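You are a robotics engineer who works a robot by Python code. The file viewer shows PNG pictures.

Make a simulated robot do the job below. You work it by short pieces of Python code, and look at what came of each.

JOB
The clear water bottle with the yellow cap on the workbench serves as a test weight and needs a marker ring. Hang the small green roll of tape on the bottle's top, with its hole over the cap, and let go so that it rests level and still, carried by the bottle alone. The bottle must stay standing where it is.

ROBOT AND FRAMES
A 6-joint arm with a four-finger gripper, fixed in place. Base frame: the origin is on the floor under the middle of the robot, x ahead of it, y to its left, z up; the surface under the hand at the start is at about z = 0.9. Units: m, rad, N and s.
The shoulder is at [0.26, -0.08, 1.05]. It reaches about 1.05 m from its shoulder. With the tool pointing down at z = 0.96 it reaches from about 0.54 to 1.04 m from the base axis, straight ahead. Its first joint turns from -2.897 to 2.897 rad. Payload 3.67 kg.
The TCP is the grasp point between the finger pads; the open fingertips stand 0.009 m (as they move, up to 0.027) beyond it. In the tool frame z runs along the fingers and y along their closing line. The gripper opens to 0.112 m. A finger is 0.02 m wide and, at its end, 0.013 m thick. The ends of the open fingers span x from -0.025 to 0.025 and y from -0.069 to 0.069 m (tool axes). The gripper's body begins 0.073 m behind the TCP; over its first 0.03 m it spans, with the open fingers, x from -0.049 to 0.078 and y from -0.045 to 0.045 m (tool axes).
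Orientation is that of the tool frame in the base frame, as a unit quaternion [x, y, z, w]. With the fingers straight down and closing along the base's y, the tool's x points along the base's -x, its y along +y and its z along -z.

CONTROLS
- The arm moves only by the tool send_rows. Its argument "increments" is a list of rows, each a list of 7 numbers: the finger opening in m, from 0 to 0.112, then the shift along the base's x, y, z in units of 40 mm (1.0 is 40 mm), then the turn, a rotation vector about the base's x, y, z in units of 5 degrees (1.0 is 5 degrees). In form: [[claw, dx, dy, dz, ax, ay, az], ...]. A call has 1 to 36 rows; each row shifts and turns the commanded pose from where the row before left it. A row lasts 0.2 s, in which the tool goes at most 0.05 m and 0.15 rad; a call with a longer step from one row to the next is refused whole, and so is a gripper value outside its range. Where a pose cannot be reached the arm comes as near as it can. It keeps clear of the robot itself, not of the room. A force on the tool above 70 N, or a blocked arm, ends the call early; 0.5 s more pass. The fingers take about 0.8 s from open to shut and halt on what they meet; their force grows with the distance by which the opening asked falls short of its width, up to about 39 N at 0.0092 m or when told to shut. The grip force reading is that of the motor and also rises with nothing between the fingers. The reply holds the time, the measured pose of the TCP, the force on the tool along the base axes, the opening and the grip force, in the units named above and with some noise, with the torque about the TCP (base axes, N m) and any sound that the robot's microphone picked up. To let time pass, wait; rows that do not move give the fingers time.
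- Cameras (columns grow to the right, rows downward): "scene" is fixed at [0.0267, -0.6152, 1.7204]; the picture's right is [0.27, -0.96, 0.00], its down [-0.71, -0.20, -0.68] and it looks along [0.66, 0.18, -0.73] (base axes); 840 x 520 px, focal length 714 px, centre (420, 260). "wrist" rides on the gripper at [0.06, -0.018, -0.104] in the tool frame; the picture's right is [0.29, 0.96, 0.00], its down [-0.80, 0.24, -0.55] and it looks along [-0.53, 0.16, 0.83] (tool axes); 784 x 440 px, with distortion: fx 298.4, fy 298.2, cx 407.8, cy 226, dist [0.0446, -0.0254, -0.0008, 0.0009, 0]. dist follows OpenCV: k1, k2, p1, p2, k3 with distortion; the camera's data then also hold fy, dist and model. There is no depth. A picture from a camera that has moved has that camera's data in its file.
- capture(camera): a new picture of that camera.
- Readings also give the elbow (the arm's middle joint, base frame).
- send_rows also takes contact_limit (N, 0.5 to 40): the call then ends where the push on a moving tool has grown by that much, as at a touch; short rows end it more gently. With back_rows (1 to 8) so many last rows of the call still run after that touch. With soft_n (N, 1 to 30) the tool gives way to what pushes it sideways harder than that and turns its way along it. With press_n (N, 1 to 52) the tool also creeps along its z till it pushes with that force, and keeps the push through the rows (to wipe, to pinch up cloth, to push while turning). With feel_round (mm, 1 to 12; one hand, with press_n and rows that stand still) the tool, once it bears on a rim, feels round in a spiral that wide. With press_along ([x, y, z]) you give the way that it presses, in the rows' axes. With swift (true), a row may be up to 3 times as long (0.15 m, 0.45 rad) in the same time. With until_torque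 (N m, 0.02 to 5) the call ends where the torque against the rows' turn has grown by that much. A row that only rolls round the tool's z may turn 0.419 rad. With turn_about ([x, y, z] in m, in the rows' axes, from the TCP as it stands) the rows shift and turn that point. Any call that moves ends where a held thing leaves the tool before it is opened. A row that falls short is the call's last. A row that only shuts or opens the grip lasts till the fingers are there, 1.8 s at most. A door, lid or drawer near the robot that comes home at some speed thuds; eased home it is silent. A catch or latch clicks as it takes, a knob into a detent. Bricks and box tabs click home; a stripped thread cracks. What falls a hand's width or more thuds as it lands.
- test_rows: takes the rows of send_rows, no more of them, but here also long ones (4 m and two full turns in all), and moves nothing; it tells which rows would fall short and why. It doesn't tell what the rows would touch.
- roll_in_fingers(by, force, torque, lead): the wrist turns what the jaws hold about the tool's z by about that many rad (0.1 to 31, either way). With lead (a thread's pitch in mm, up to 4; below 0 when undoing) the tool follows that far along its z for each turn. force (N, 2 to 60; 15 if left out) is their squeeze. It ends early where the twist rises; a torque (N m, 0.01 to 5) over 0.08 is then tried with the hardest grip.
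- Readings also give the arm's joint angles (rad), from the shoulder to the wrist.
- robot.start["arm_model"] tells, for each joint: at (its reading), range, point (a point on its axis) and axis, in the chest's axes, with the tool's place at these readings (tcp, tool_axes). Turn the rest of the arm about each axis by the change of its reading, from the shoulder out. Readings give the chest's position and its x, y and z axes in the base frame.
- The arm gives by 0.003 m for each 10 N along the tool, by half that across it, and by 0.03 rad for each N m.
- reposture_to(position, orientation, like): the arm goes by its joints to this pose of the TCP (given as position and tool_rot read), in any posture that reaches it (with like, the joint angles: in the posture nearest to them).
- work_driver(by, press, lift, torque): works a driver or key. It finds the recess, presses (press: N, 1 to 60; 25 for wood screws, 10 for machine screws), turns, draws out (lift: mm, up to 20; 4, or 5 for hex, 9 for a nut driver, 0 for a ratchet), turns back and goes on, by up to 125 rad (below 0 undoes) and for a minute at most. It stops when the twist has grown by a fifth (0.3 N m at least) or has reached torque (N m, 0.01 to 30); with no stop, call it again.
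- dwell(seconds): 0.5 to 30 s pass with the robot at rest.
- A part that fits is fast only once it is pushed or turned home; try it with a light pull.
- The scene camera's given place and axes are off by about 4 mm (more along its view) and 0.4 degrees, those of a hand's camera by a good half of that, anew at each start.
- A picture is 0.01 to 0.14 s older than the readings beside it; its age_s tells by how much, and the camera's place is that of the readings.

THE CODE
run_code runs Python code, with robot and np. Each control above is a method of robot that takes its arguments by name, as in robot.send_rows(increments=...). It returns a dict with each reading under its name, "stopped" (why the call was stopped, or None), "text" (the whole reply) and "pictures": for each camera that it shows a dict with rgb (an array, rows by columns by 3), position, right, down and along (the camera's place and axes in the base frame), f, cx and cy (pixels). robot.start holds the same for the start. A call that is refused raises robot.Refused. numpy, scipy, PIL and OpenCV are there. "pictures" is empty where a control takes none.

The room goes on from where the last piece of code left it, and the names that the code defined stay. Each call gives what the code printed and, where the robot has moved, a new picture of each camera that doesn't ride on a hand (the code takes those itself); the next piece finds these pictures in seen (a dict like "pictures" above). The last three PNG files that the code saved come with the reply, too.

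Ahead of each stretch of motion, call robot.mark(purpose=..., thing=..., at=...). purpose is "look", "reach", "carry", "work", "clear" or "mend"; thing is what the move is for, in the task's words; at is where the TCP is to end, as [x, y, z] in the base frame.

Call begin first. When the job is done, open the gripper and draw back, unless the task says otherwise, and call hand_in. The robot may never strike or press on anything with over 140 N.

Request:
begin()

```text
The code runs in /workdir/runs/start0.
time: 0.0
position: [0.3085, -0.4522, 1.3458]
tool_rot: [0.0, 1.0, -0.001, 0.0]
wrist_force: [-0.1, 0.0, 0.0]
torque: [-0.01, 0.0, -0.02]
opening: 0.1118
gripper_force: 0.1
joint angles: [1.26, -0.082, 0.0, 1.47, 0.0, 1.752, -1.26]
elbow: [0.265, -0.0836, 1.4765]
chest position: [0.262, -0.0014, 1.0485]
chest axes: [[1.0, 0.0, -0.0011], [0.0, 1.0, 0.0011], [0.0011, -0.0011, 1.0]]
at 0 s; pictures: scene
```

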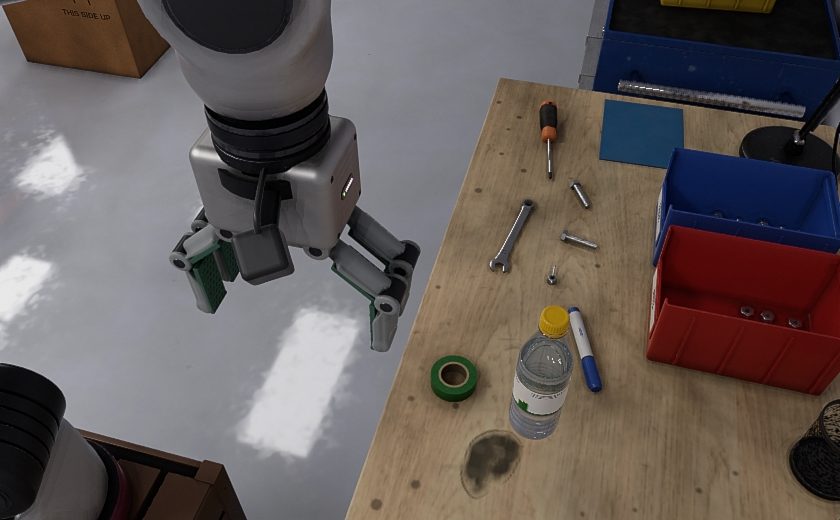

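```python
import json
s=robot.start
for k,v in s.items():
    if k!='pictures': print(k,v)
for c,p in s['pictures'].items():
    print(c,{k:(v if k!='rgb' else v.shape) for k,v in p.items()})
from PIL import Image
r=robot.capture(camera='wrist')
print({k:(v if k!='rgb' else v.shape) for k,v in r['pictures']['wrist'].items()})
Image.fromarray(r['pictures']['wrist']['rgb']).save('w0.png')
im=s['pictures']['scene']['rgb']
Image.fromarray(im[290:450,410:620]).resize((1260,960),Image.BICUBIC).save('s0.png')
```

```text
stopped None
text time: 0.0
position: [0.3085, -0.4522, 1.3458]
tool_rot: [0.0, 1.0, -0.001, 0.0]
wrist_force: [-0.1, 0.0, 0.0]
torque: [-0.01, 0.0, -0.02]
opening: 0.1118
gripper_force: 0.1
joint angles: [1.26, -0.082, 0.0, 1.47, 0.0, 1.752, -1.26]
elbow: [0.265, -0.0836, 1.4765]
chest position: [0.262, -0.0014, 1.0485]
chest axes: [[1.0, 0.0, -0.0011], [0.0, 1.0, 0.0011], [0.0011, -0.0011, 1.0]]
time 0.0
position [0.3085, -0.4522, 1.3458]
tool_rot [0.0, 1.0, -0.001, 0.0]
wrist_force [-0.1, 0.0, 0.0]
torque [-0.01, 0.0, -0.02]
opening 0.1118
gripper_force 0.1
joint angles [1.26, -0.082, 0.0, 1.47, 0.0, 1.752, -1.26]
elbow [0.265, -0.0836, 1.4765]
chest position [0.262, -0.0014, 1.0485]
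chest axes [[1.0, 0.0, -0.0011], [0.0, 1.0, 0.0011], [0.0011, -0.0011, 1.0]]
arm_model {'at': [1.26013, -0.08203, 0.0, 1.46939, 0.00087, 1.75318, -1.26013], 'range': [[-2.86234, 2.86234], [-1.46608, 2.05949], [0.0, 0.0], [0.03491, 2.56563], [-2.86234, 2.86234], [-2.00713, 2.00713], [-3.00197, 3.00197]], 'point': [[-0.001, -0.0791, -0.1489], [-0.0011, -0.0789, 0.0011], [-0.0045, -0.0688, 0.1279], [0.0, -0.0834, 0.427], [0.0338, -0.189, 0.4885], [0.045, -0.4494, 0.5353], [0.0451, -0.4495, 0.4653]], 'axis': [[0.0011, -0.0011, -1.0], [0.9521, 0.3057, 0.0007], [0.0, 0.0, 0.0], [0.9521, 0.3057, 0.0007], [0.3004, -0.936, 0.1838], [0.9521, 0.3058, 0.0015], [0.0022, -0.0019, -1.0]], 'slides': [False, False, False, False, False, False, False], 'tcp': [0.0455, -0.4498, 0.2988], 'tool_axes': [[-1.0, -0.0001, -0.0022], [-0.0001, 1.0, -0.0019], [0.0022, -0.0019, -1.0]]}
scene {'position': array([ 0.0267, -0.6152,  1.7204]), 'right': array([ 0.2696, -0.963 ,  0.    ]), 'down': array([-0.7058, -0.1976, -0.6803]), 'along': array([ 0.6551,  0.1834, -0.7329]), 'f': 714.3, 'cx': 420.0, 'cy': 260.0, 'age_s': 0.024, 'rgb': (520, 840, 3)}
wrist {'position': array([ 0.2468, -0.4708,  1.4492]), 'right': array([-2.884e-01,  9.575e-01, -7.000e-04]), 'down': array([0.7969, 0.2404, 0.5542]), 'along': array([ 0.5308,  0.1592, -0.8324]), 'f': 298.4, 'cx': 407.8, 'cy': 226.0, 'fy': 298.2, 'dist': array([ 0.0446, -0.0254, -0.0008,  0.0009,  0.    ]), 'model': 'radial', 'age_s': 0.045, 'rgb': (440, 784, 3)}
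{'position': array([ 0.2468, -0.4708,  1.4492]), 'right': array([-2.884e-01,  9.575e-01, -7.000e-04]), 'down': array([0.7969, 0.2404, 0.5542]), 'along': array([ 0.5308,  0.1592, -0.8324]), 'f': 298.4, 'cx': 407.8, 'cy': 226.0, 'fy': 298.2, 'dist': array([ 0.0446, -0.0254, -0.0008,  0.0009,  0.    ]), 'model': 'radial', 'age_s': 0.045, 'rgb': (440, 784, 3)}
at 0 s; pictures: w0.png, s0.png
```

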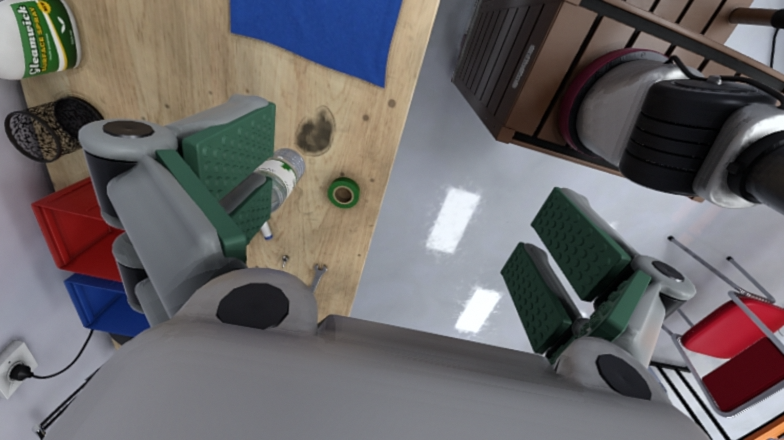

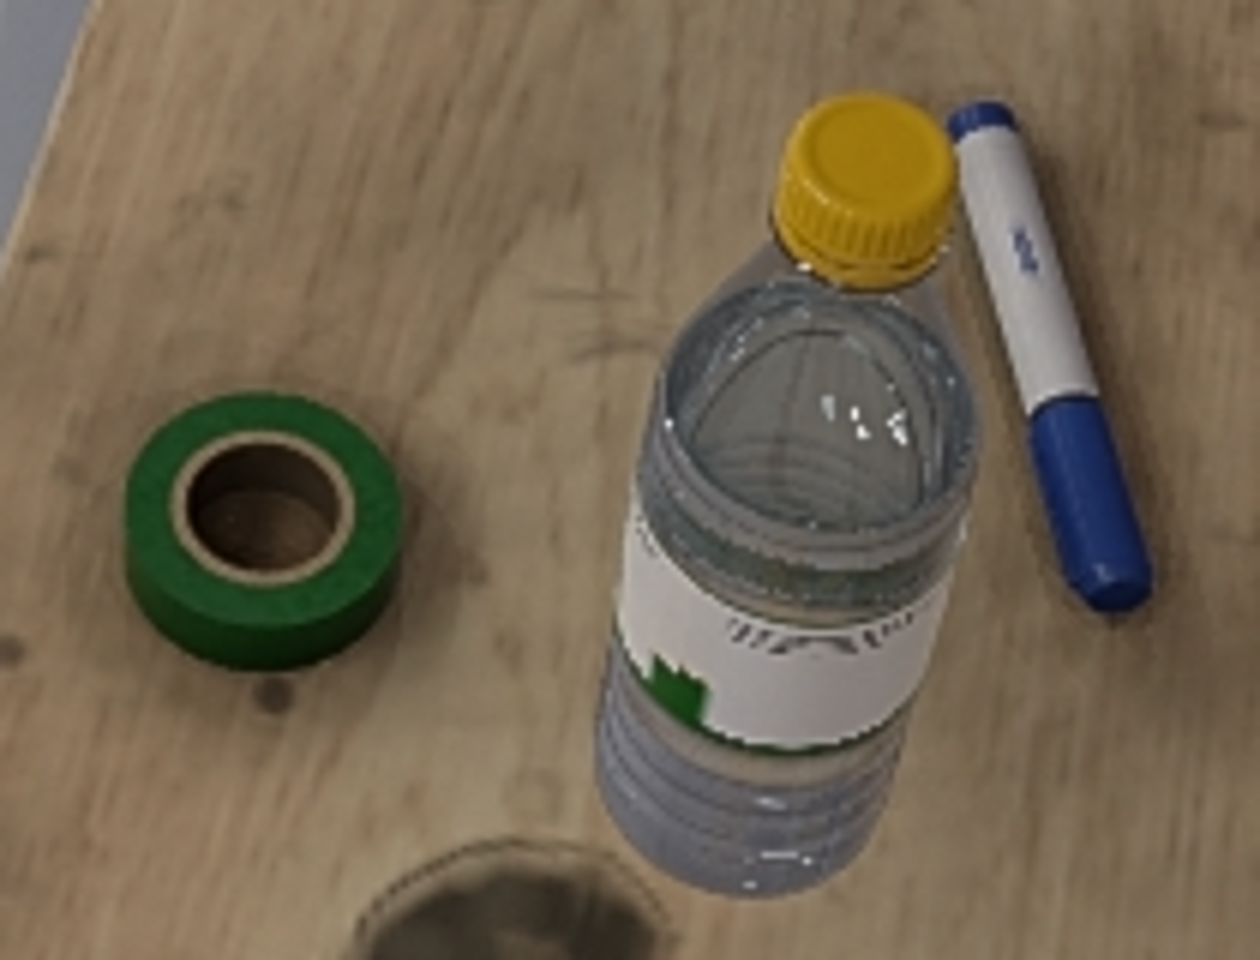

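```python
import cv2
def ray(p,u,v):
    if 'dist' in p:
        K=np.array([[p['f'],0,p['cx']],[0,p.get('fy',p['f']),p['cy']],[0,0,1]])
        x,y=cv2.undistortPoints(np.array([[[u,v]]],float),K,np.array(p['dist']))[0,0]
    else:
        x,y=(u-p['cx'])/p['f'],(v-p['cy'])/p['f']
    d=np.array(p['along'])+x*np.array(p['right'])+y*np.array(p['down'])
    return np.array(p['position']),d/np.linalg.norm(d)
def proj(p,P):
    P=np.atleast_2d(P)-np.array(p['position'])
    c=np.stack([P@np.array(p['right']),P@np.array(p['down']),P@np.array(p['along'])],1)
    K=np.array([[p['f'],0,p['cx']],[0,p.get('fy',p['f']),p['cy']],[0,0,1]])
    d=np.array(p['dist']) if 'dist' in p else np.zeros(5)
    return cv2.projectPoints(c,np.zeros(3),np.zeros(3),K,d)[0][:,0]
def onz(p,u,v,z):
    o,d=ray(p,u,v); return o+d*(z-o[2])/d[2]
def tri(rs):
    A=np.zeros((3,3));b=np.zeros(3)
    for o,d in rs:
        M=np.eye(3)-np.outer(d,d);A+=M;b+=M@o
    X=np.linalg.solve(A,b)
    return X,[np.linalg.norm(np.cross(X-o,d)) for o,d in rs]
S0=s['pictures']['scene'];W0=r['pictures']['wrist']
Image.fromarray(W0['rgb'][90:290,230:400]).resize((1020,1200),Image.BICUBIC).save('w0c.png')
print(tri([ray(S0,453.2,374.2),ray(W0,343.5,193)]))
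for z in (0.9,0.92):
    print(z,onz(S0,453.2,374.2,z),onz(S0,534.5,418,z))
for z in (1.05,1.08,1.1,1.12): print(z,onz(S0,555,315.5,z))
```

```text
(array([ 0.54112347, -0.51427874,  0.93449766]), [np.float64(0.0032331135764121217), np.float64(0.0032331135764123342)])
0.9 [ 0.56747325 -0.51085554  0.9       ] [ 0.53024103 -0.62882789  0.9       ]
0.92 [ 0.55429009 -0.51339928  0.92      ] [ 0.51796553 -0.62849567  0.92      ]
1.05 [ 0.58230822 -0.62710759  1.05      ]
1.08 [ 0.55744508 -0.62657473  1.08      ]
1.1 [ 0.54086966 -0.62621949  1.1       ]
1.12 [ 0.52429423 -0.62586425  1.12      ]
at 0 s; pictures: w0c.png
```

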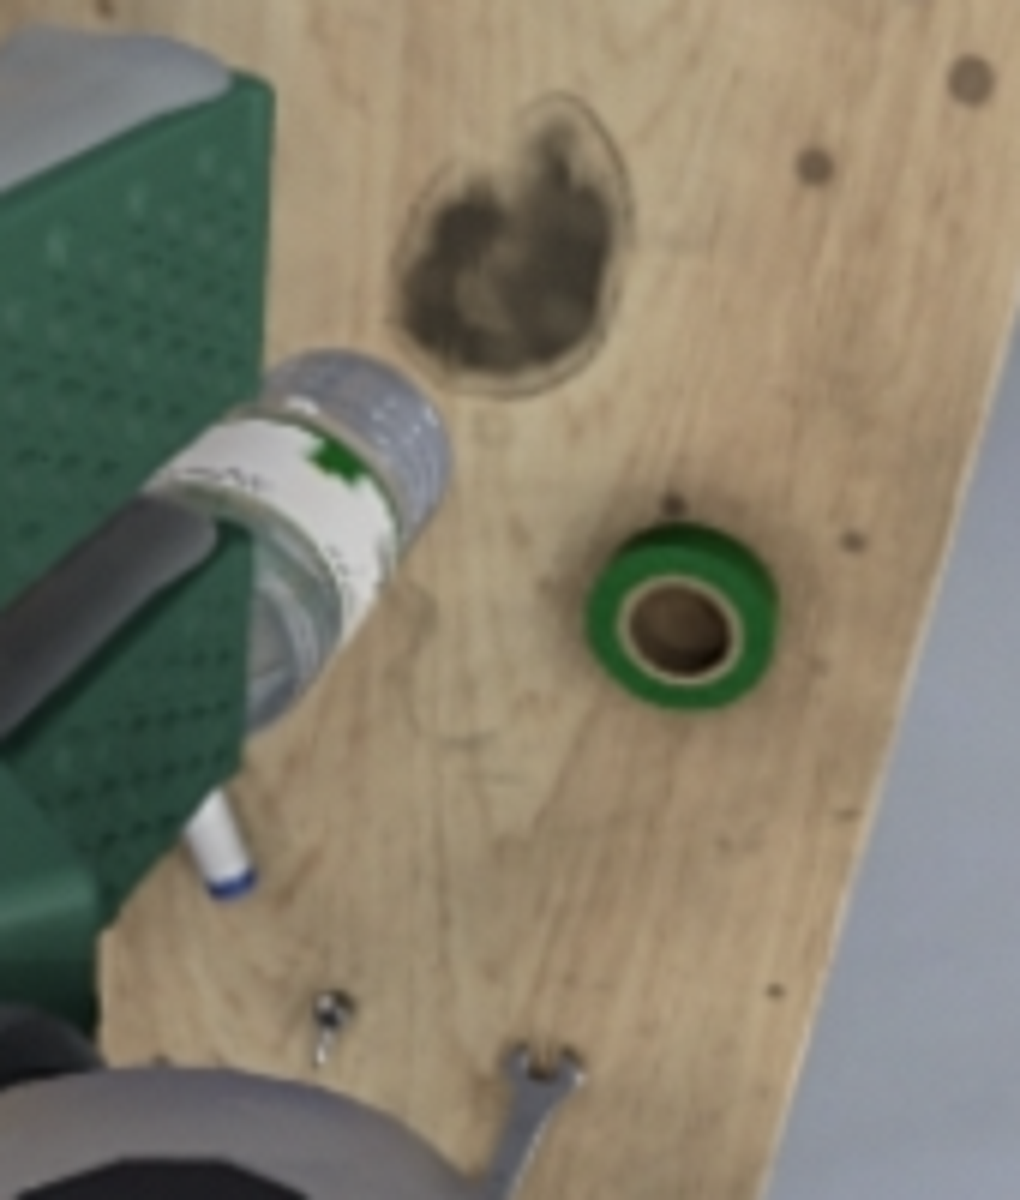

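```python
from scipy.spatial.transform import Rotation as Rot
def mkrows(dp,rv,n,o0,o1=None,ease=True):
    if o1 is None:o1=o0
    t=np.linspace(0,1,n+1)
    if ease and n>2:
        w=np.minimum(1,np.minimum(np.arange(n)+0.7,n-np.arange(n)-0.3)/max(1,n*0.25)); sfr=np.r_[0,np.cumsum(w)/w.sum()]
    else: sfr=t
    rows=[]
    for i in range(n):
        f=sfr[i+1]-sfr[i]
        rows.append([float(o0+(o1-o0)*t[i+1])]+list(np.array(dp)*f/0.04)+list(np.array(rv)*f/np.radians(5)))
    return [[float(x) for x in r_] for r_ in rows]
def show(r):
    print({k:r[k] for k in ('time','position','tool_rot','wrist_force','torque','opening','gripper_force','stopped') if k in r})
Rdown=Rot.from_matrix(np.array([[0,1,0],[1,0,0],[0,0,-1.]]).T)  # tool x=+y, y=+x, z=-z
p0=np.array(s['position']);R0=Rot.from_quat(s['tool_rot'])
tgt=np.array([0.55,-0.512,1.21])
rv=(Rdown*R0.inv()).as_rotvec();print(rv)
rows=mkrows(tgt-p0,rv,15,0.112)
print(np.abs(np.array(rows)).max(0))
print(robot.test_rows(increments=rows)['text'])
robot.mark(purpose='reach',thing='green roll of tape',at=[0.55,-0.513,0.927])
r=robot.send_rows(increments=rows);show(r);print(r['text'])
c1=robot.capture(camera='wrist');W1=c1['pictures']['wrist']
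Image.fromarray(W1['rgb']).resize((1568,880),Image.BICUBIC).save('w1.png')
```

```text
[ 0.0015708  -0.0015708  -1.57079576]
[0.112      0.51631984 0.12785063 0.29033637 0.00153934 0.00153934
 1.5393381 ]
every row is in reach
{'time': 4.3, 'position': [0.5493, -0.5095, 1.2108], 'tool_rot': [0.707, 0.707, -0.001, 0.003], 'wrist_force': [0.0, -0.3, -0.6], 'torque': [-0.02, -0.03, 0.01], 'opening': 0.1118, 'gripper_force': 0.0, 'stopped': None}
time: 4.3
position: [0.5493, -0.5095, 1.2108]
tool_rot: [0.707, 0.707, -0.001, 0.003]
wrist_force: [0.0, -0.3, -0.6]
torque: [-0.02, -0.03, 0.01]
opening: 0.1118
gripper_force: 0.0
joint angles: [0.845, 0.22, 0.0, 1.471, 0.002, 1.445, 0.724]
elbow: [0.3454, -0.1786, 1.4523]
joints allow a turn about the tool's z of: [2.269, -3.665]
chest position: [0.2623, -0.0017, 1.0484]
chest axes: [[1.0, 0.0, -0.0013], [0.0, 1.0, 0.0013], [0.0013, -0.0013, 1.0]]
at 4 s; pictures: scene, w1.png
```

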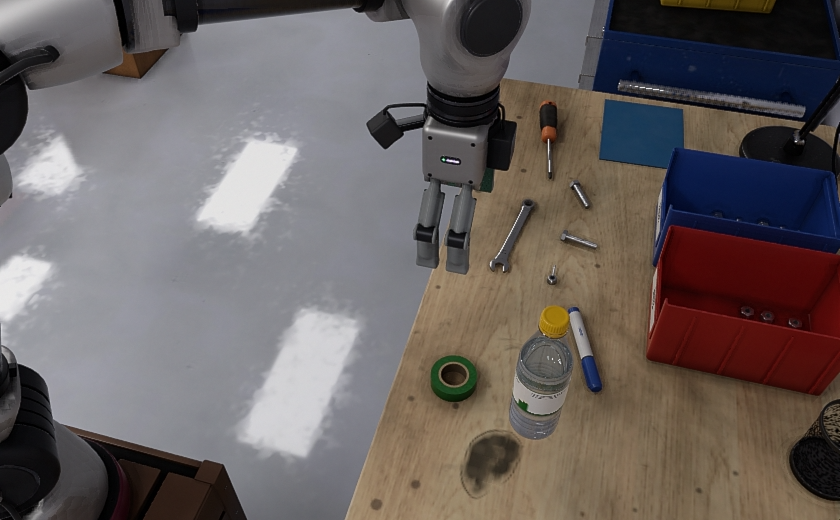

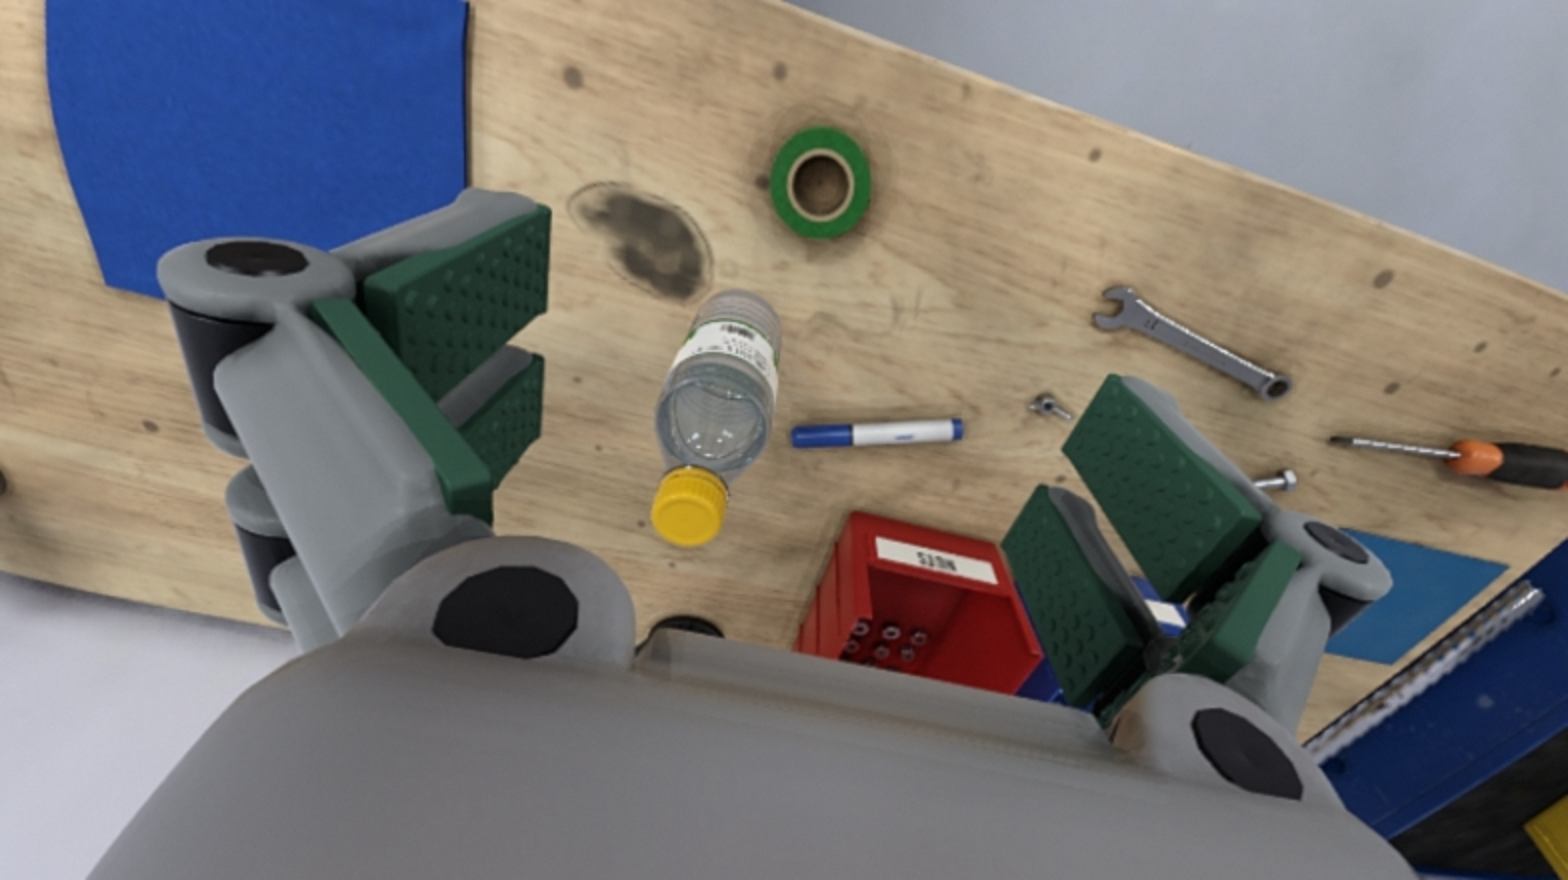

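```python
S1=seen['scene']
def crop(p,u0,v0,u1,v1,k,name,pts=None):
    im=Image.fromarray(p['rgb'][v0:v1,u0:u1]).resize(((u1-u0)*k,(v1-v0)*k),Image.BICUBIC)
    a=np.array(im)
    if pts is not None:
        for P in pts:
            q=(np.asarray(P)-[u0,v0]+0.5)*k-0.5
            for x,y in q: cv2.circle(a,(int(round(x)),int(round(y))),1,(255,0,0),-1)
    Image.fromarray(a).save(name)
crop(W1,370,50,450,130,12,'a.png')
crop(W1,305,210,385,290,12,'b.png')
crop(S1,525,295,585,355,16,'c.png')
print({k:v for k,v in W1.items() if k!='rgb'})
def dark(p,u,v,rad=4):
    g=p['rgb'].astype(float).sum(2)
    for _ in range(3):
        ui,vi=int(round(u)),int(round(v))
        w=g[vi-rad:vi+rad+1,ui-rad:ui+rad+1]
        w=np.clip(np.median(w)-w-0.25*(np.median(w)-w.min()),0,None)
        yy,xx=np.mgrid[-rad:rad+1,-rad:rad+1]
        u=ui+(w*xx).sum()/w.sum();v=vi+(w*yy).sum()/w.sum()
    return u,v
kn=[((376,505),(392,103.5),(286,38)),((414,485),(365.5,117.5),None),((411.5,398),(372,180),(390,35)),((455.5,406),(342,174),None)]
for a,b,c in [((376,505),(392,103.5),None),((414,485),(365.5,117.5),(286,38)),((411.5,398),(372,180),(390,35))]:
    A=dark(S1,*a,6);B=dark(W0,*b,5)
    rs=[ray(S1,*A),ray(W0,*B)]
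    print('SW0',tri(rs))
    if c:
        C=dark(W1,*c,8);print('W0W1',tri([rs[1],ray(W1,*C)]));print('SW1',tri([rs[0],ray(W1,*C)]))
print('tape',tri([ray(S0,453.2,374.2),ray(W1,410.3,92.3)]),tri([ray(W0,343.0,194.5),ray(W1,410.3,92.3)]))
print('cap',tri([ray(S0,554.8,315),ray(W1,343.8,256)]))
```

```text
{'position': array([ 0.5295, -0.4494,  1.3145]), 'right': array([0.9578, 0.2875, 0.0013]), 'down': array([ 0.2384, -0.7966,  0.5554]), 'along': array([ 0.1607, -0.5317, -0.8316]), 'f': 298.4, 'cx': 407.8, 'cy': 226.0, 'fy': 298.2, 'dist': array([ 0.0446, -0.0254, -0.0008,  0.0009,  0.    ]), 'model': 'radial', 'age_s': 0.047}
SW0 (array([ 0.35955651, -0.46733081,  0.91010065]), [np.float64(0.0008782735246820637), np.float64(0.0008782735246820775)])
SW0 (array([ 0.39579653, -0.50450547,  0.90983282]), [np.float64(0.0012711726296449873), np.float64(0.001271172629644938)])
W0W1 (array([ 0.39801032, -0.50414907,  0.89805234]), [np.float64(0.000216725334889625), np.float64(0.00021672533488966214)])
SW1 (array([ 0.39974962, -0.50383308,  0.9030305 ]), [np.float64(0.0005832289387163441), np.float64(0.0005832289387164559)])
SW0 (array([ 0.50554235, -0.46764153,  0.91493438]), [np.float64(0.0012013938054907817), np.float64(0.001201393805490852)])
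W0W1 (array([ 0.51275587, -0.46663461,  0.89752207]), [np.float64(0.0002819845945501669), np.float64(0.00028198459455030806)])
SW1 (array([ 0.51303199, -0.46615461,  0.90433623]), [np.float64(8.269627325918578e-05), np.float64(8.269627325931807e-05)])
tape (array([ 0.5523774 , -0.51343506,  0.92262061]), [np.float64(0.0003434538207873911), np.float64(0.0003434538207875952)]) (array([ 0.55276509, -0.51477576,  0.91408478]), [np.float64(0.00026675634927292714), np.float64(0.0002667563492728833)])
cap (array([ 0.52570635, -0.62412928,  1.11603815]), [np.float64(0.0024235162461214636), np.float64(0.0024235162461216622)])
at 4 s; pictures: a.png, b.png, c.png
```

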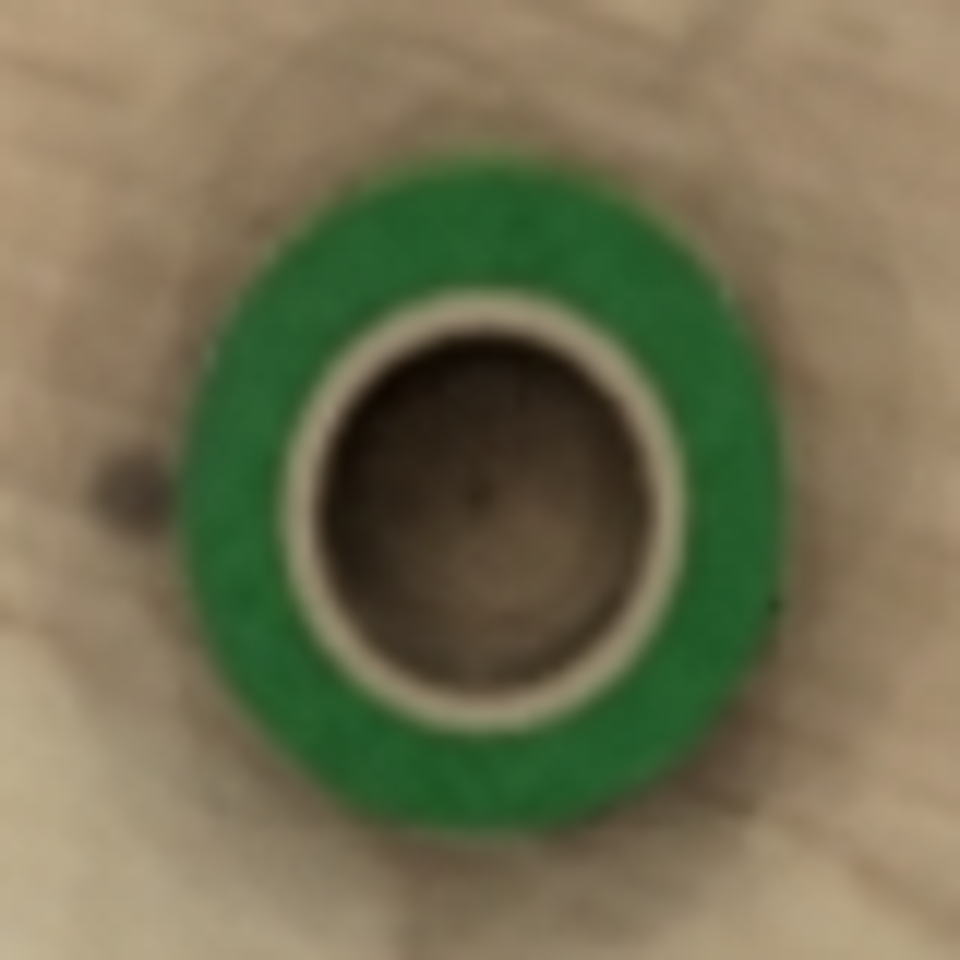

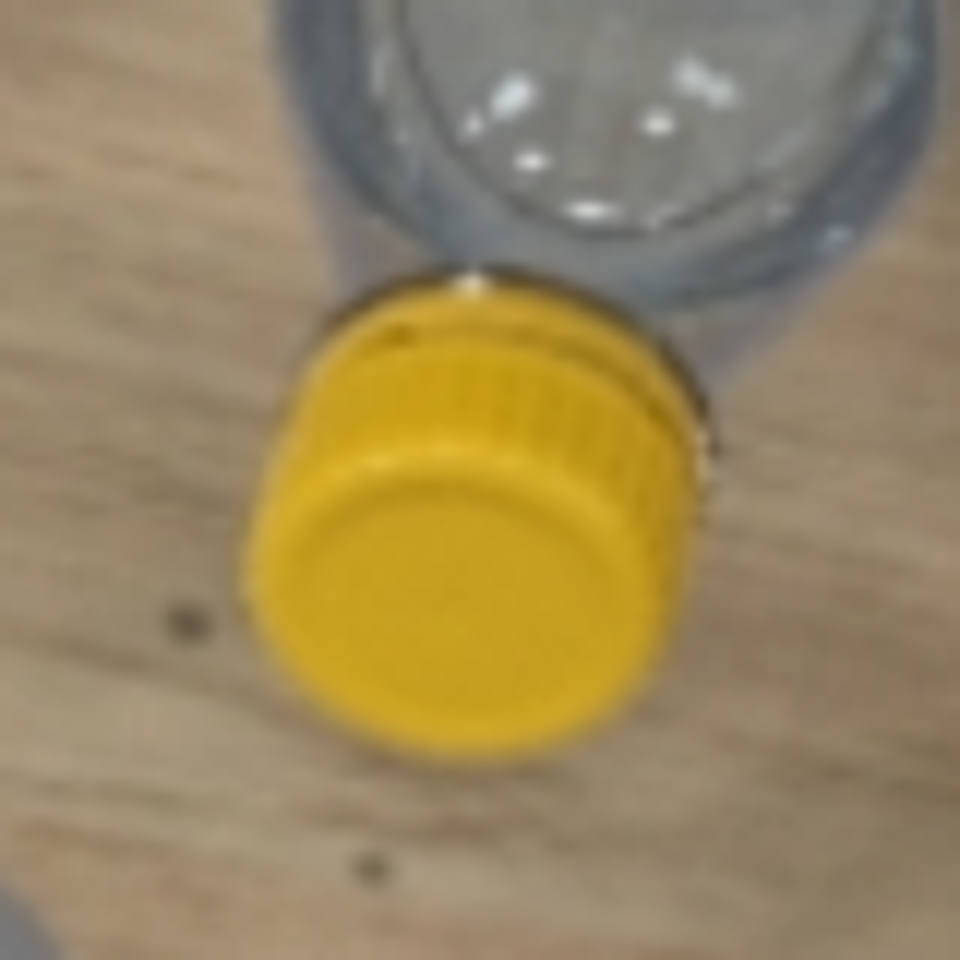

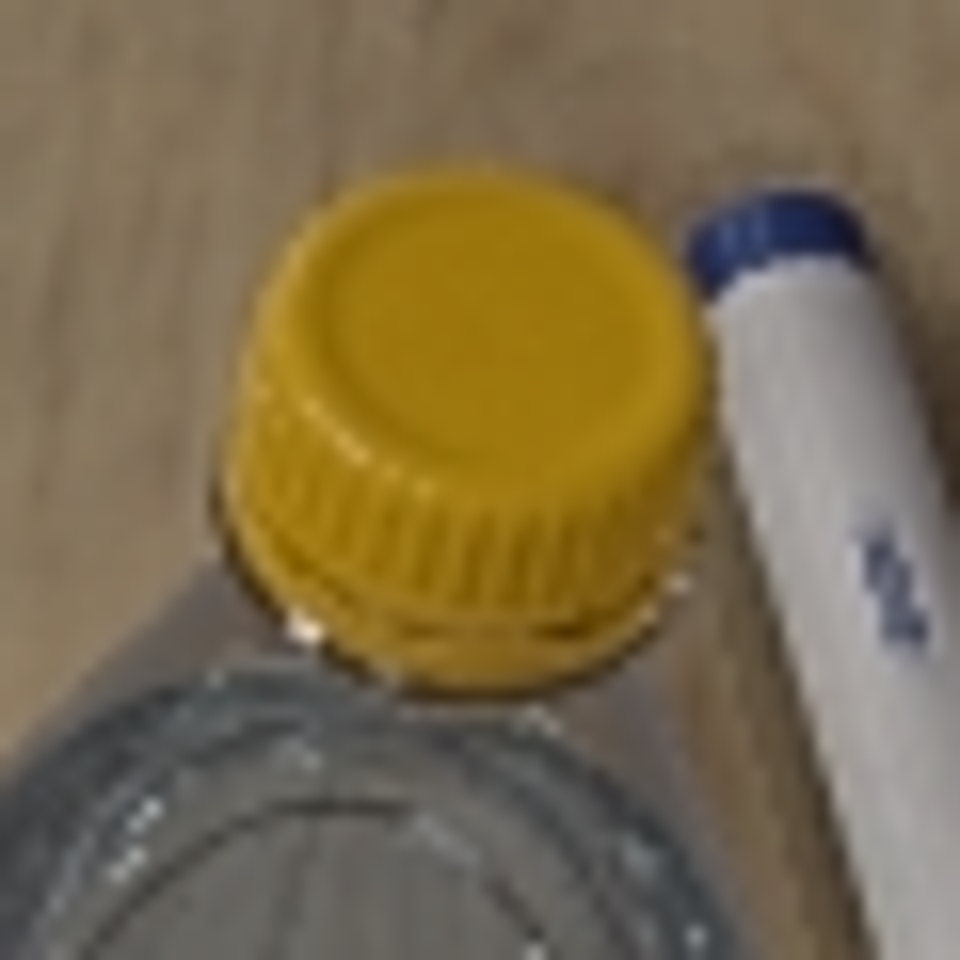

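```python
r1=r;P1=np.array(c1['position']) if 'position' in c1 else np.array(r['position'])
cmd=tgt.copy()
def go(to,n,o0,o1=None,rv=(0,0,0),ease=True,**kw):
    global cmd
    rows=mkrows(np.array(to)-cmd,rv,n,o0,o1,ease)
    r=robot.send_rows(increments=rows,**kw);cmd=np.array(to,float);show(r);return r
r=go([0.5525,-0.514,0.97],9,0.112,0.085)
c2=robot.capture(camera='wrist');W2=c2['pictures']['wrist'];show(c2)
Image.fromarray(W2['rgb']).resize((1568,880),Image.BICUBIC).save('w2.png')
```

```text
{'time': 6.6, 'position': [0.5528, -0.5109, 0.9706], 'tool_rot': [0.707, 0.708, 0.002, 0.001], 'wrist_force': [-0.7, 0.2, -0.8], 'torque': [0.0, 0.03, -0.02], 'opening': 0.0851, 'gripper_force': 0.1, 'stopped': None}
{'stopped': None}
at 7 s; pictures: scene, w2.png
```

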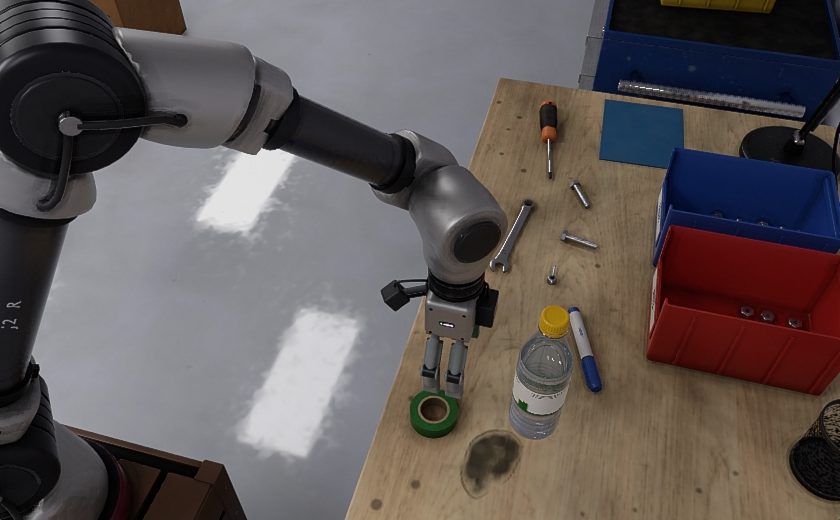

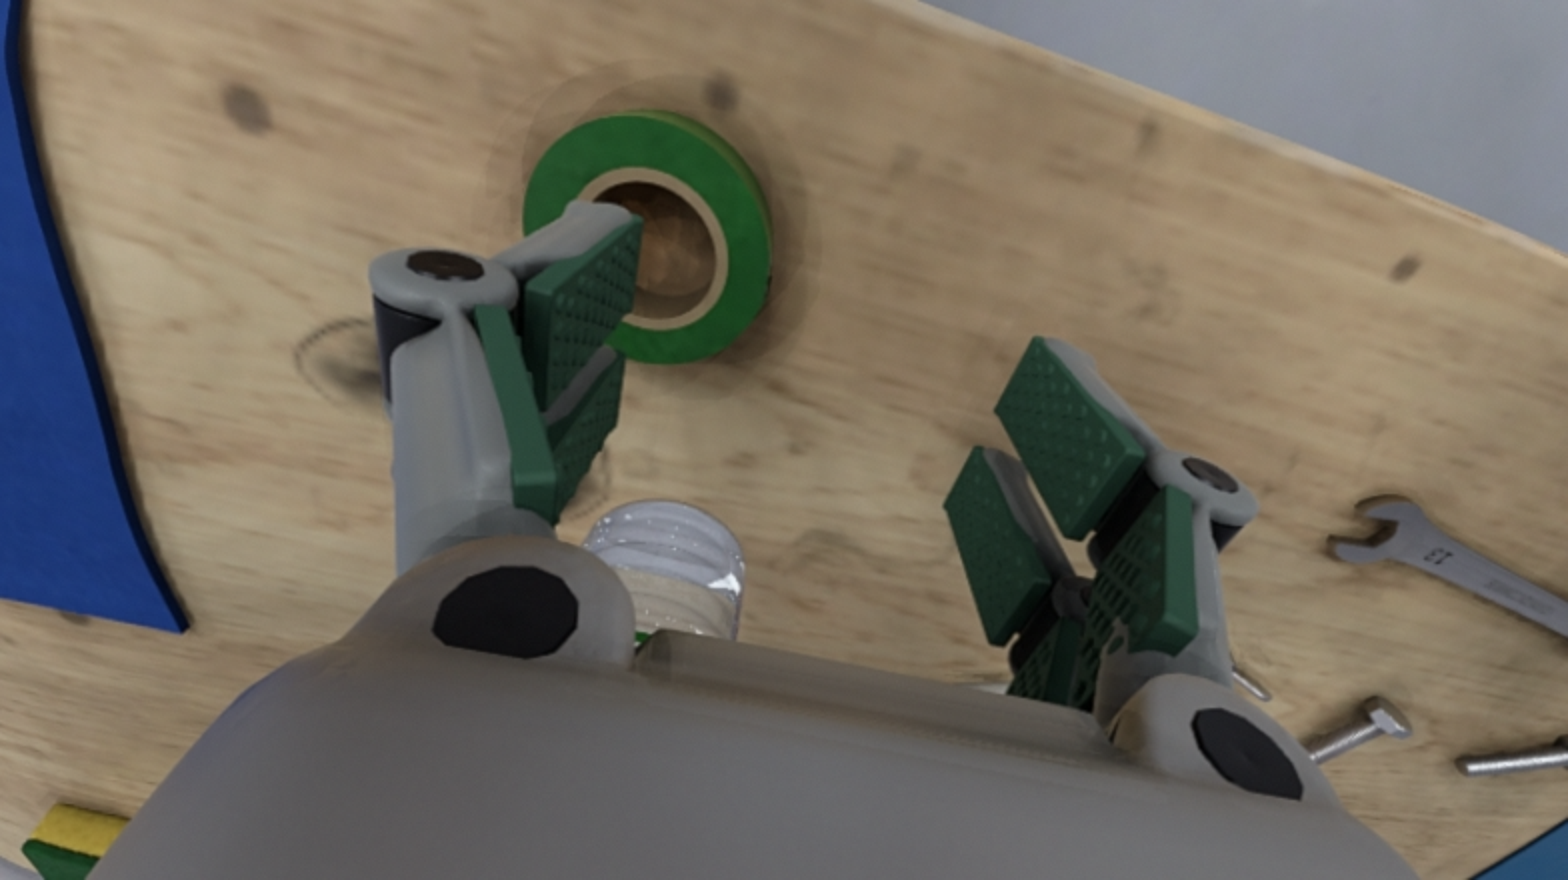

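```python
r2=r;S2=seen['scene']
import time
time.sleep(1.0)
S2b=robot.capture(camera='scene')['pictures']['scene'];W2b=robot.capture(camera='wrist')['pictures']['wrist']
def gm(p):
    a=p['rgb'].astype(int);return (a[...,1]-a[...,0]>25)&(a[...,1]-a[...,2]>20)
for p in (S1,S2,S2b):
    m=gm(p);m[:340]=0;m[:,500:]=0;m[:,:380]=0;y,x=np.nonzero(m);print(x.min(),x.max(),y.min(),y.max(),x.mean(),y.mean())
    a=p['rgb'].astype(int);m=(a[...,0]-a[...,2]>90)&(a[...,1]-a[...,2]>70);m[:290]=0;y,x=np.nonzero(m);print(' cap',x.mean(),y.mean())
crop(W2b,240,35,410,205,6,'a.png')
crop(S2b,390,360,490,460,10,'b.png')
print({k:v for k,v in W2b.items() if k!='rgb'})
print(tri([ray(S2b,433.5,409),ray(W2b,323.5,124)]))
for z in (0.915,0.92):print(onz(W2b,323.5,124,z),onz(S2b,433.5,409,z))
```

```text
432 475 356 396 452.6452074391988 377.13304721030045
 cap 553.4580265095728 320.2886597938144
411 456 391 431 432.4287812041116 413.88693098384726
 cap 553.5226939970718 320.35578330893117
411 456 391 431 432.38766519823787 413.9251101321586
 cap 553.4663742690059 320.41959064327483
{'position': array([ 0.5323, -0.4505,  1.075 ]), 'right': array([0.9578, 0.2877, 0.0033]), 'down': array([ 0.2377, -0.7977,  0.5542]), 'along': array([ 0.162 , -0.53  , -0.8324]), 'f': 298.4, 'cx': 407.8, 'cy': 226.0, 'fy': 298.2, 'dist': array([ 0.0446, -0.0254, -0.0008,  0.0009,  0.    ]), 'model': 'radial', 'age_s': 0.027}
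(array([ 0.50153205, -0.50251734,  0.91293226]), [np.float64(0.0021648280675586997), np.float64(0.002164828067558838)])
[ 0.50295511 -0.50377268  0.915     ] [ 0.4989692 -0.5010556  0.915    ]
[ 0.50387214 -0.50210791  0.92      ] [ 0.49603731 -0.50176422  0.92      ]
at 7 s; pictures: a.png, b.png
```

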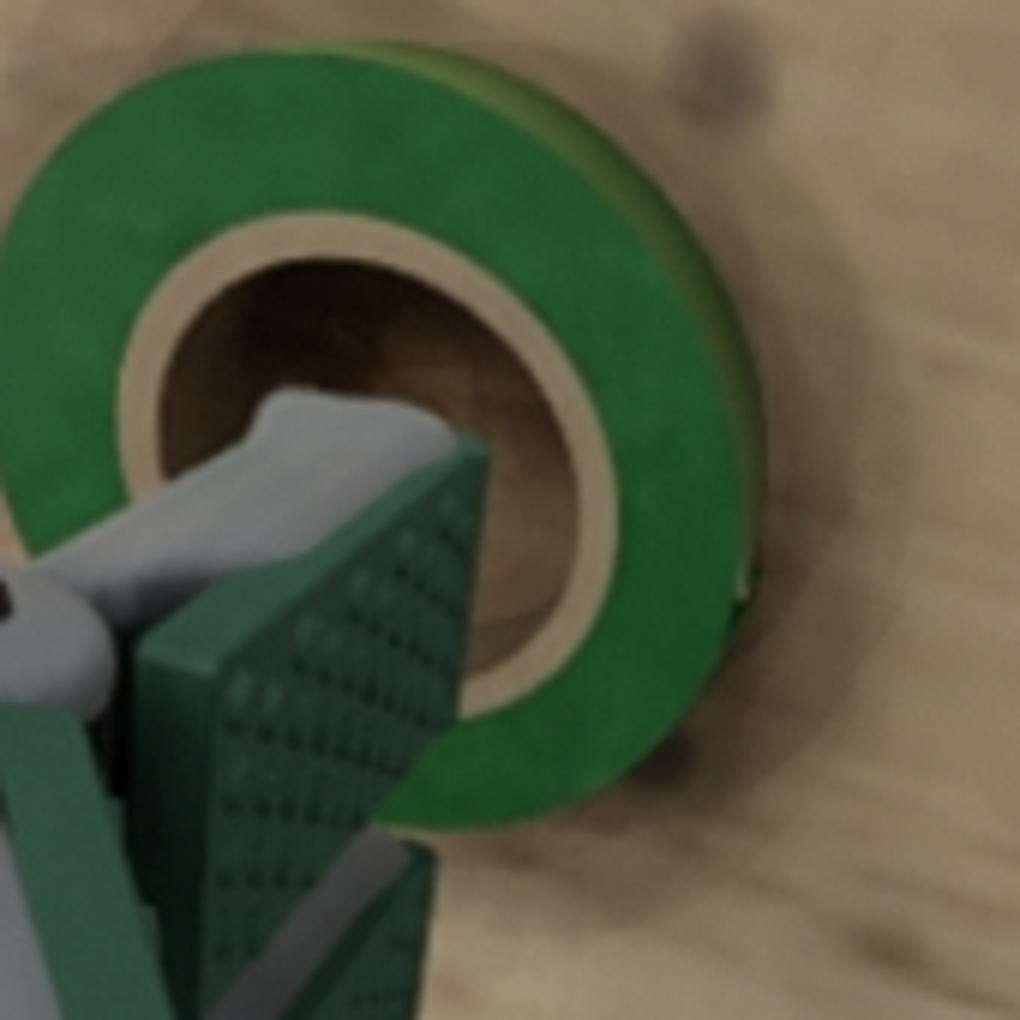

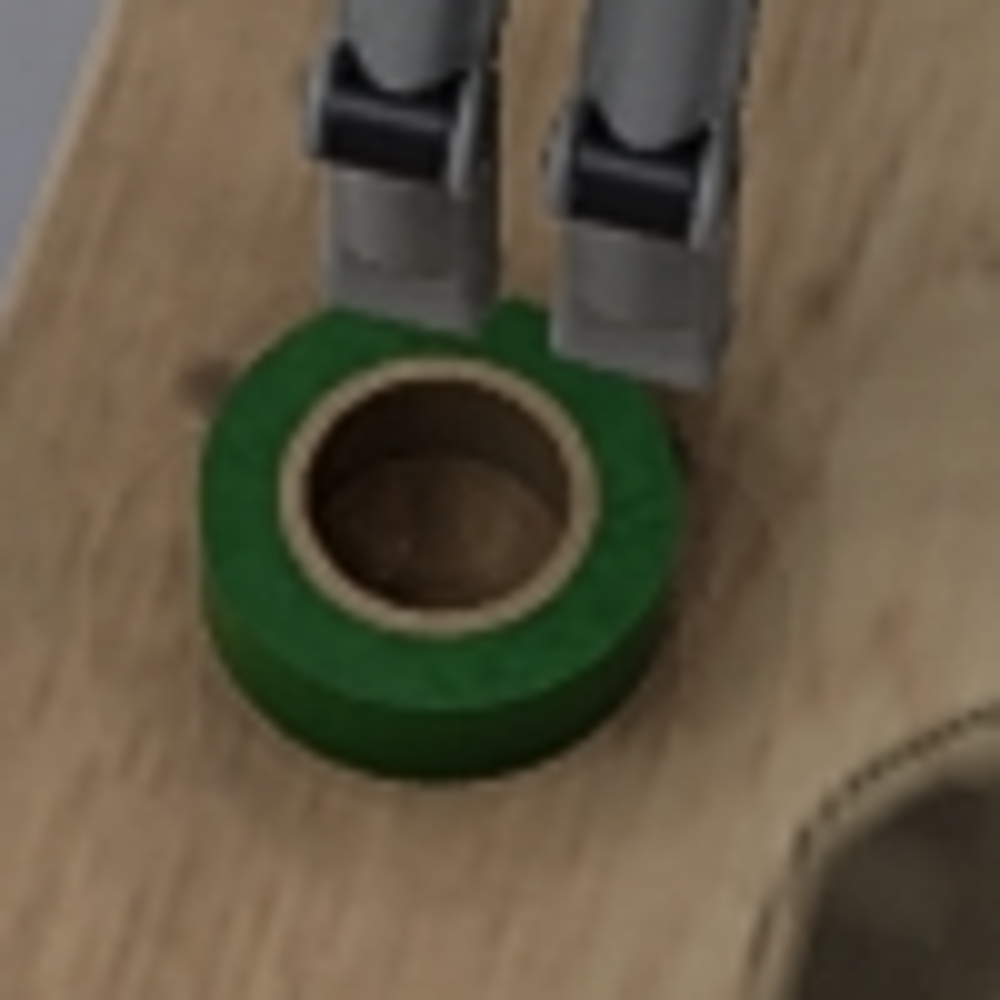

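```python
from scipy.optimize import least_squares
from scipy.ndimage import map_coordinates, gaussian_filter
W2c=robot.capture(camera='wrist')['pictures']['wrist']
print(np.abs(W2c['rgb'].astype(int)-W2b['rgb'])[35:205,240:410].mean())
def circ(c,rad,th,ax=None):
    if ax is None: e1,e2=np.array([1,0,0.]),np.array([0,1,0.])
    else: e1,e2=ax
    return np.array(c)+rad*(np.cos(th)[:,None]*e1+np.sin(th)[:,None]*e2)
def edges(p,c,rad,feat,sign,span=0.002,n=90,ax=None,minq=0):
    th=np.linspace(0,2*np.pi,n,endpoint=False);F=gaussian_filter(feat(p['rgb'].astype(float)),0.6)
    ds=np.linspace(-span,span,41);uv=np.stack([proj(p,circ(c,rad+d,th,ax)) for d in ds],1)
    val=map_coordinates(F,[uv[...,1],uv[...,0]],order=3)
    g=np.gradient(val,axis=1)*sign;i=g.argmax(1);ok=(i>1)&(i<39)
    q=g.max(1);ok&=q>np.percentile(q,75)*0.45
    return uv[np.arange(n),i][ok],th[ok]
def fitc(p,pts,z):
    P=np.array([onz(p,u,v,z) for u,v in pts])
    f=lambda x:np.hypot(P[:,0]-x[0],P[:,1]-x[1])-x[2]
    o=least_squares(f,[P[:,0].mean(),P[:,1].mean(),0.02],loss='cauchy',f_scale=0.0002)
    return o.x,np.median(np.abs(o.fun))
lum=lambda a:a.sum(2); red=lambda a:a[...,0]-0.8*a[...,1]+0.3*a[...,0]
out={}
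for nm,p,uv in (('W0',W0,(343,194.5)),('W1',W1,(410.3,92.3)),('W2',W2c,(301.7,115)),('S1',S1,(453.2,374.2)),('S2',S2b,(433.5,409))):
    c=onz(p,*uv,0.917)
    for rad,ft,sg in ((0.017,lum,1),(0.020,red,-1)):
        cc=c.copy();rr=rad
        for it in range(2):
            e,_=edges(p,cc,rr,ft,sg);x,res=fitc(p,e,0.917);cc[:2]=x[:2];rr=x[2]
        print(nm,x.round(4),round(res,5),len(e));out[nm,rad]=e
# knots on the bench
for a,b,c,d in [((414,485),(365.5,117.5),(286,38),(123,54)),((411.5,398),(372,180),(390,35),(361,46)),(None,(359,255),(547,77),(703,134))]:
    B=dark(W0,*b,4);C=dark(W1,*c,8);D=dark(W2c,*d,18)
    print('W1W2',tri([ray(W1,*C),ray(W2c,*D)]),'all',tri([ray(W0,*B),ray(W1,*C),ray(W2c,*D)]))
Image.fromarray(W2c['rgb']).resize((1568,880),Image.BICUBIC).save('w2.png')
```

```text
1.3848558246828142
W0 [ 0.5519 -0.5149  0.0164] 0.00013 90
W0 [ 0.5518 -0.5148  0.021 ] 9e-05 90
W1 [ 0.5521 -0.5146  0.0171] 7e-05 90
W1 [ 0.5521 -0.5147  0.0206] 4e-05 90
W2 [ 0.4922 -0.5022  0.0173] 2e-05 60
W2 [ 0.4922 -0.5023  0.0205] 1e-05 66
S1 [ 0.5566 -0.5131  0.0171] 9e-05 90
S1 [ 0.5567 -0.5131  0.0205] 8e-05 90
S2 [ 0.4979 -0.5011  0.0172] 9e-05 90
S2 [ 0.4979 -0.5011  0.0206] 9e-05 90
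W1W2 (array([ 0.39817127, -0.50385889,  0.89862106]), [np.float64(1.3003312525931606e-06), np.float64(1.3003312525548533e-06)]) all (array([ 0.3979981 , -0.50406593,  0.89828558]), [np.float64(0.0002701974501782888), np.float64(0.00017271994408328832), np.float64(0.0001302676099429639)])
W1W2 (array([ 0.51836284, -0.46453676,  0.98005914]), [np.float64(0.0027779135996753275), np.float64(0.002777913599675138)]) all (array([ 0.51136001, -0.47035666,  0.90577643]), [np.float64(0.00407186489782548), np.float64(0.004654396392595831), np.float64(0.007804013000118893)])
W1W2 (array([ 0.71130957, -0.452689  ,  0.89908681]), [np.float64(4.175508878096943e-05), np.float64(4.1755088781029616e-05)]) all (array([ 0.71165417, -0.45276448,  0.89772693]), [np.float64(0.0009541794699144525), np.float64(0.00025362388636469943), np.float64(0.0007286440138917462)])
at 7 s; pictures: w2.png
```

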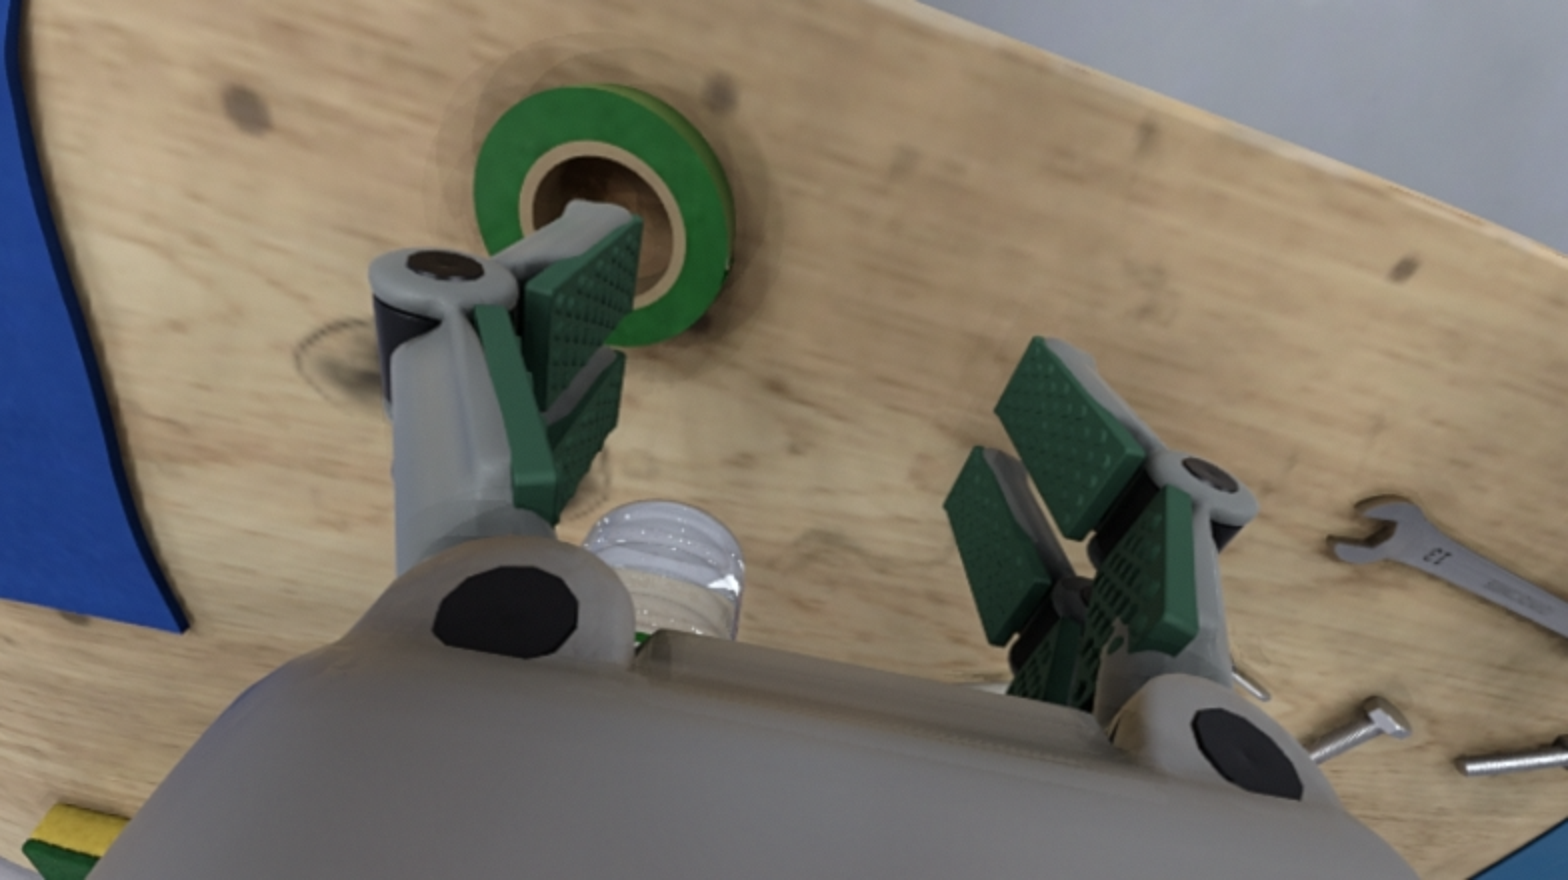

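```python
def toolframe(p):
    # tool pose from the camera's pose, using start relation
    Rc=np.array([p['right'],p['down'],p['along']]).T
    Rt=Rc@Rtc.T
    return np.array(p['position'])-Rt@ptc,Rt
Rtc=np.mean([Rot.from_quat(q['tool_rot']).as_matrix().T@np.array([p['right'],p['down'],p['along']]).T for q,p in ((s,W0),(r1,W1),(r2,W2))],0)
U,_,V=np.linalg.svd(Rtc);Rtc=U@V
ptc=np.mean([Rot.from_quat(q['tool_rot']).as_matrix().T@(np.array(p['position'])-q['position']) for q,p in ((s,W0),(r1,W1),(r2,W2))],0)
print(Rtc.T,ptc)
def toolpt(p,u,v,y):
    o,d=ray(p,u,v);t,R=toolframe(p);o=R.T@(o-t);d=R.T@d
    return o+d*(y-o[1])/d[1]
for uv,y in (((1035,338),.0425),((995,410),.0425),((977,448),.0425),((944,506),.0425),((1146,457),.0425),((1078,540),.0425),((643,220),-.0425),((626,355),-.0425)):
    print(toolpt(W2c,uv[0]/2-.25,uv[1]/2-.25,y).round(4))
for uv,y in (((1113,375),.056),((1062,448),.056),((1042,486),.056),((1001,543),.056),((551,209),-.056),((548,310),-.056),((543,357),-.056),((542,434),-.056)):
    print(toolpt(W1,uv[0]/2-.25,uv[1]/2-.25,y).round(4))
# outer radius / height of the tape
for rad in (0.031,):
    c=np.array([0.4922,-0.5022,0.9175])
    e,th=edges(W2c,c,rad,lambda a:a[...,1]-a[...,0],-1,span=0.003);print(fitc(W2c,e,0.9175))
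th=np.linspace(0,2*np.pi,200)
crop(W2c,225,30,395,200,6,'a.png',[proj(W2c,circ([0.4922,-0.5022,z],rr,th)) for z in (0.9175,0.899) for rr in (0.0172,0.0315)])
```

```text
[[ 2.87388632e-01  9.57814059e-01 -4.75382943e-05]
 [-7.98060956e-01  2.39427848e-01 -5.52967464e-01]
 [-5.29628629e-01  1.58954501e-01  8.33202846e-01]] [ 0.06056278 -0.01942827 -0.10395234]
[0.0239 0.0425 0.0219]
[0.0045 0.0425 0.0223]
[-0.0062  0.0425  0.0212]
[-0.0262  0.0425  0.0221]
[ 0.0263  0.0425 -0.0289]
[ 0.0077  0.0425 -0.0276]
[ 0.027  -0.0425  0.0116]
[-0.0011 -0.0425  0.012 ]
[0.0246 0.056  0.0098]
[0.0047 0.056  0.0111]
[-0.0055  0.056   0.0097]
[-0.0258  0.056   0.0114]
[ 0.0264 -0.056   0.0039]
[ 0.0077 -0.056   0.0048]
[-0.0016 -0.056   0.0033]
[-0.021  -0.056   0.0051]
(array([ 0.4923956 , -0.5020142 ,  0.03093378]), np.float64(6.115889128764825e-05))
at 7 s; pictures: a.png
```

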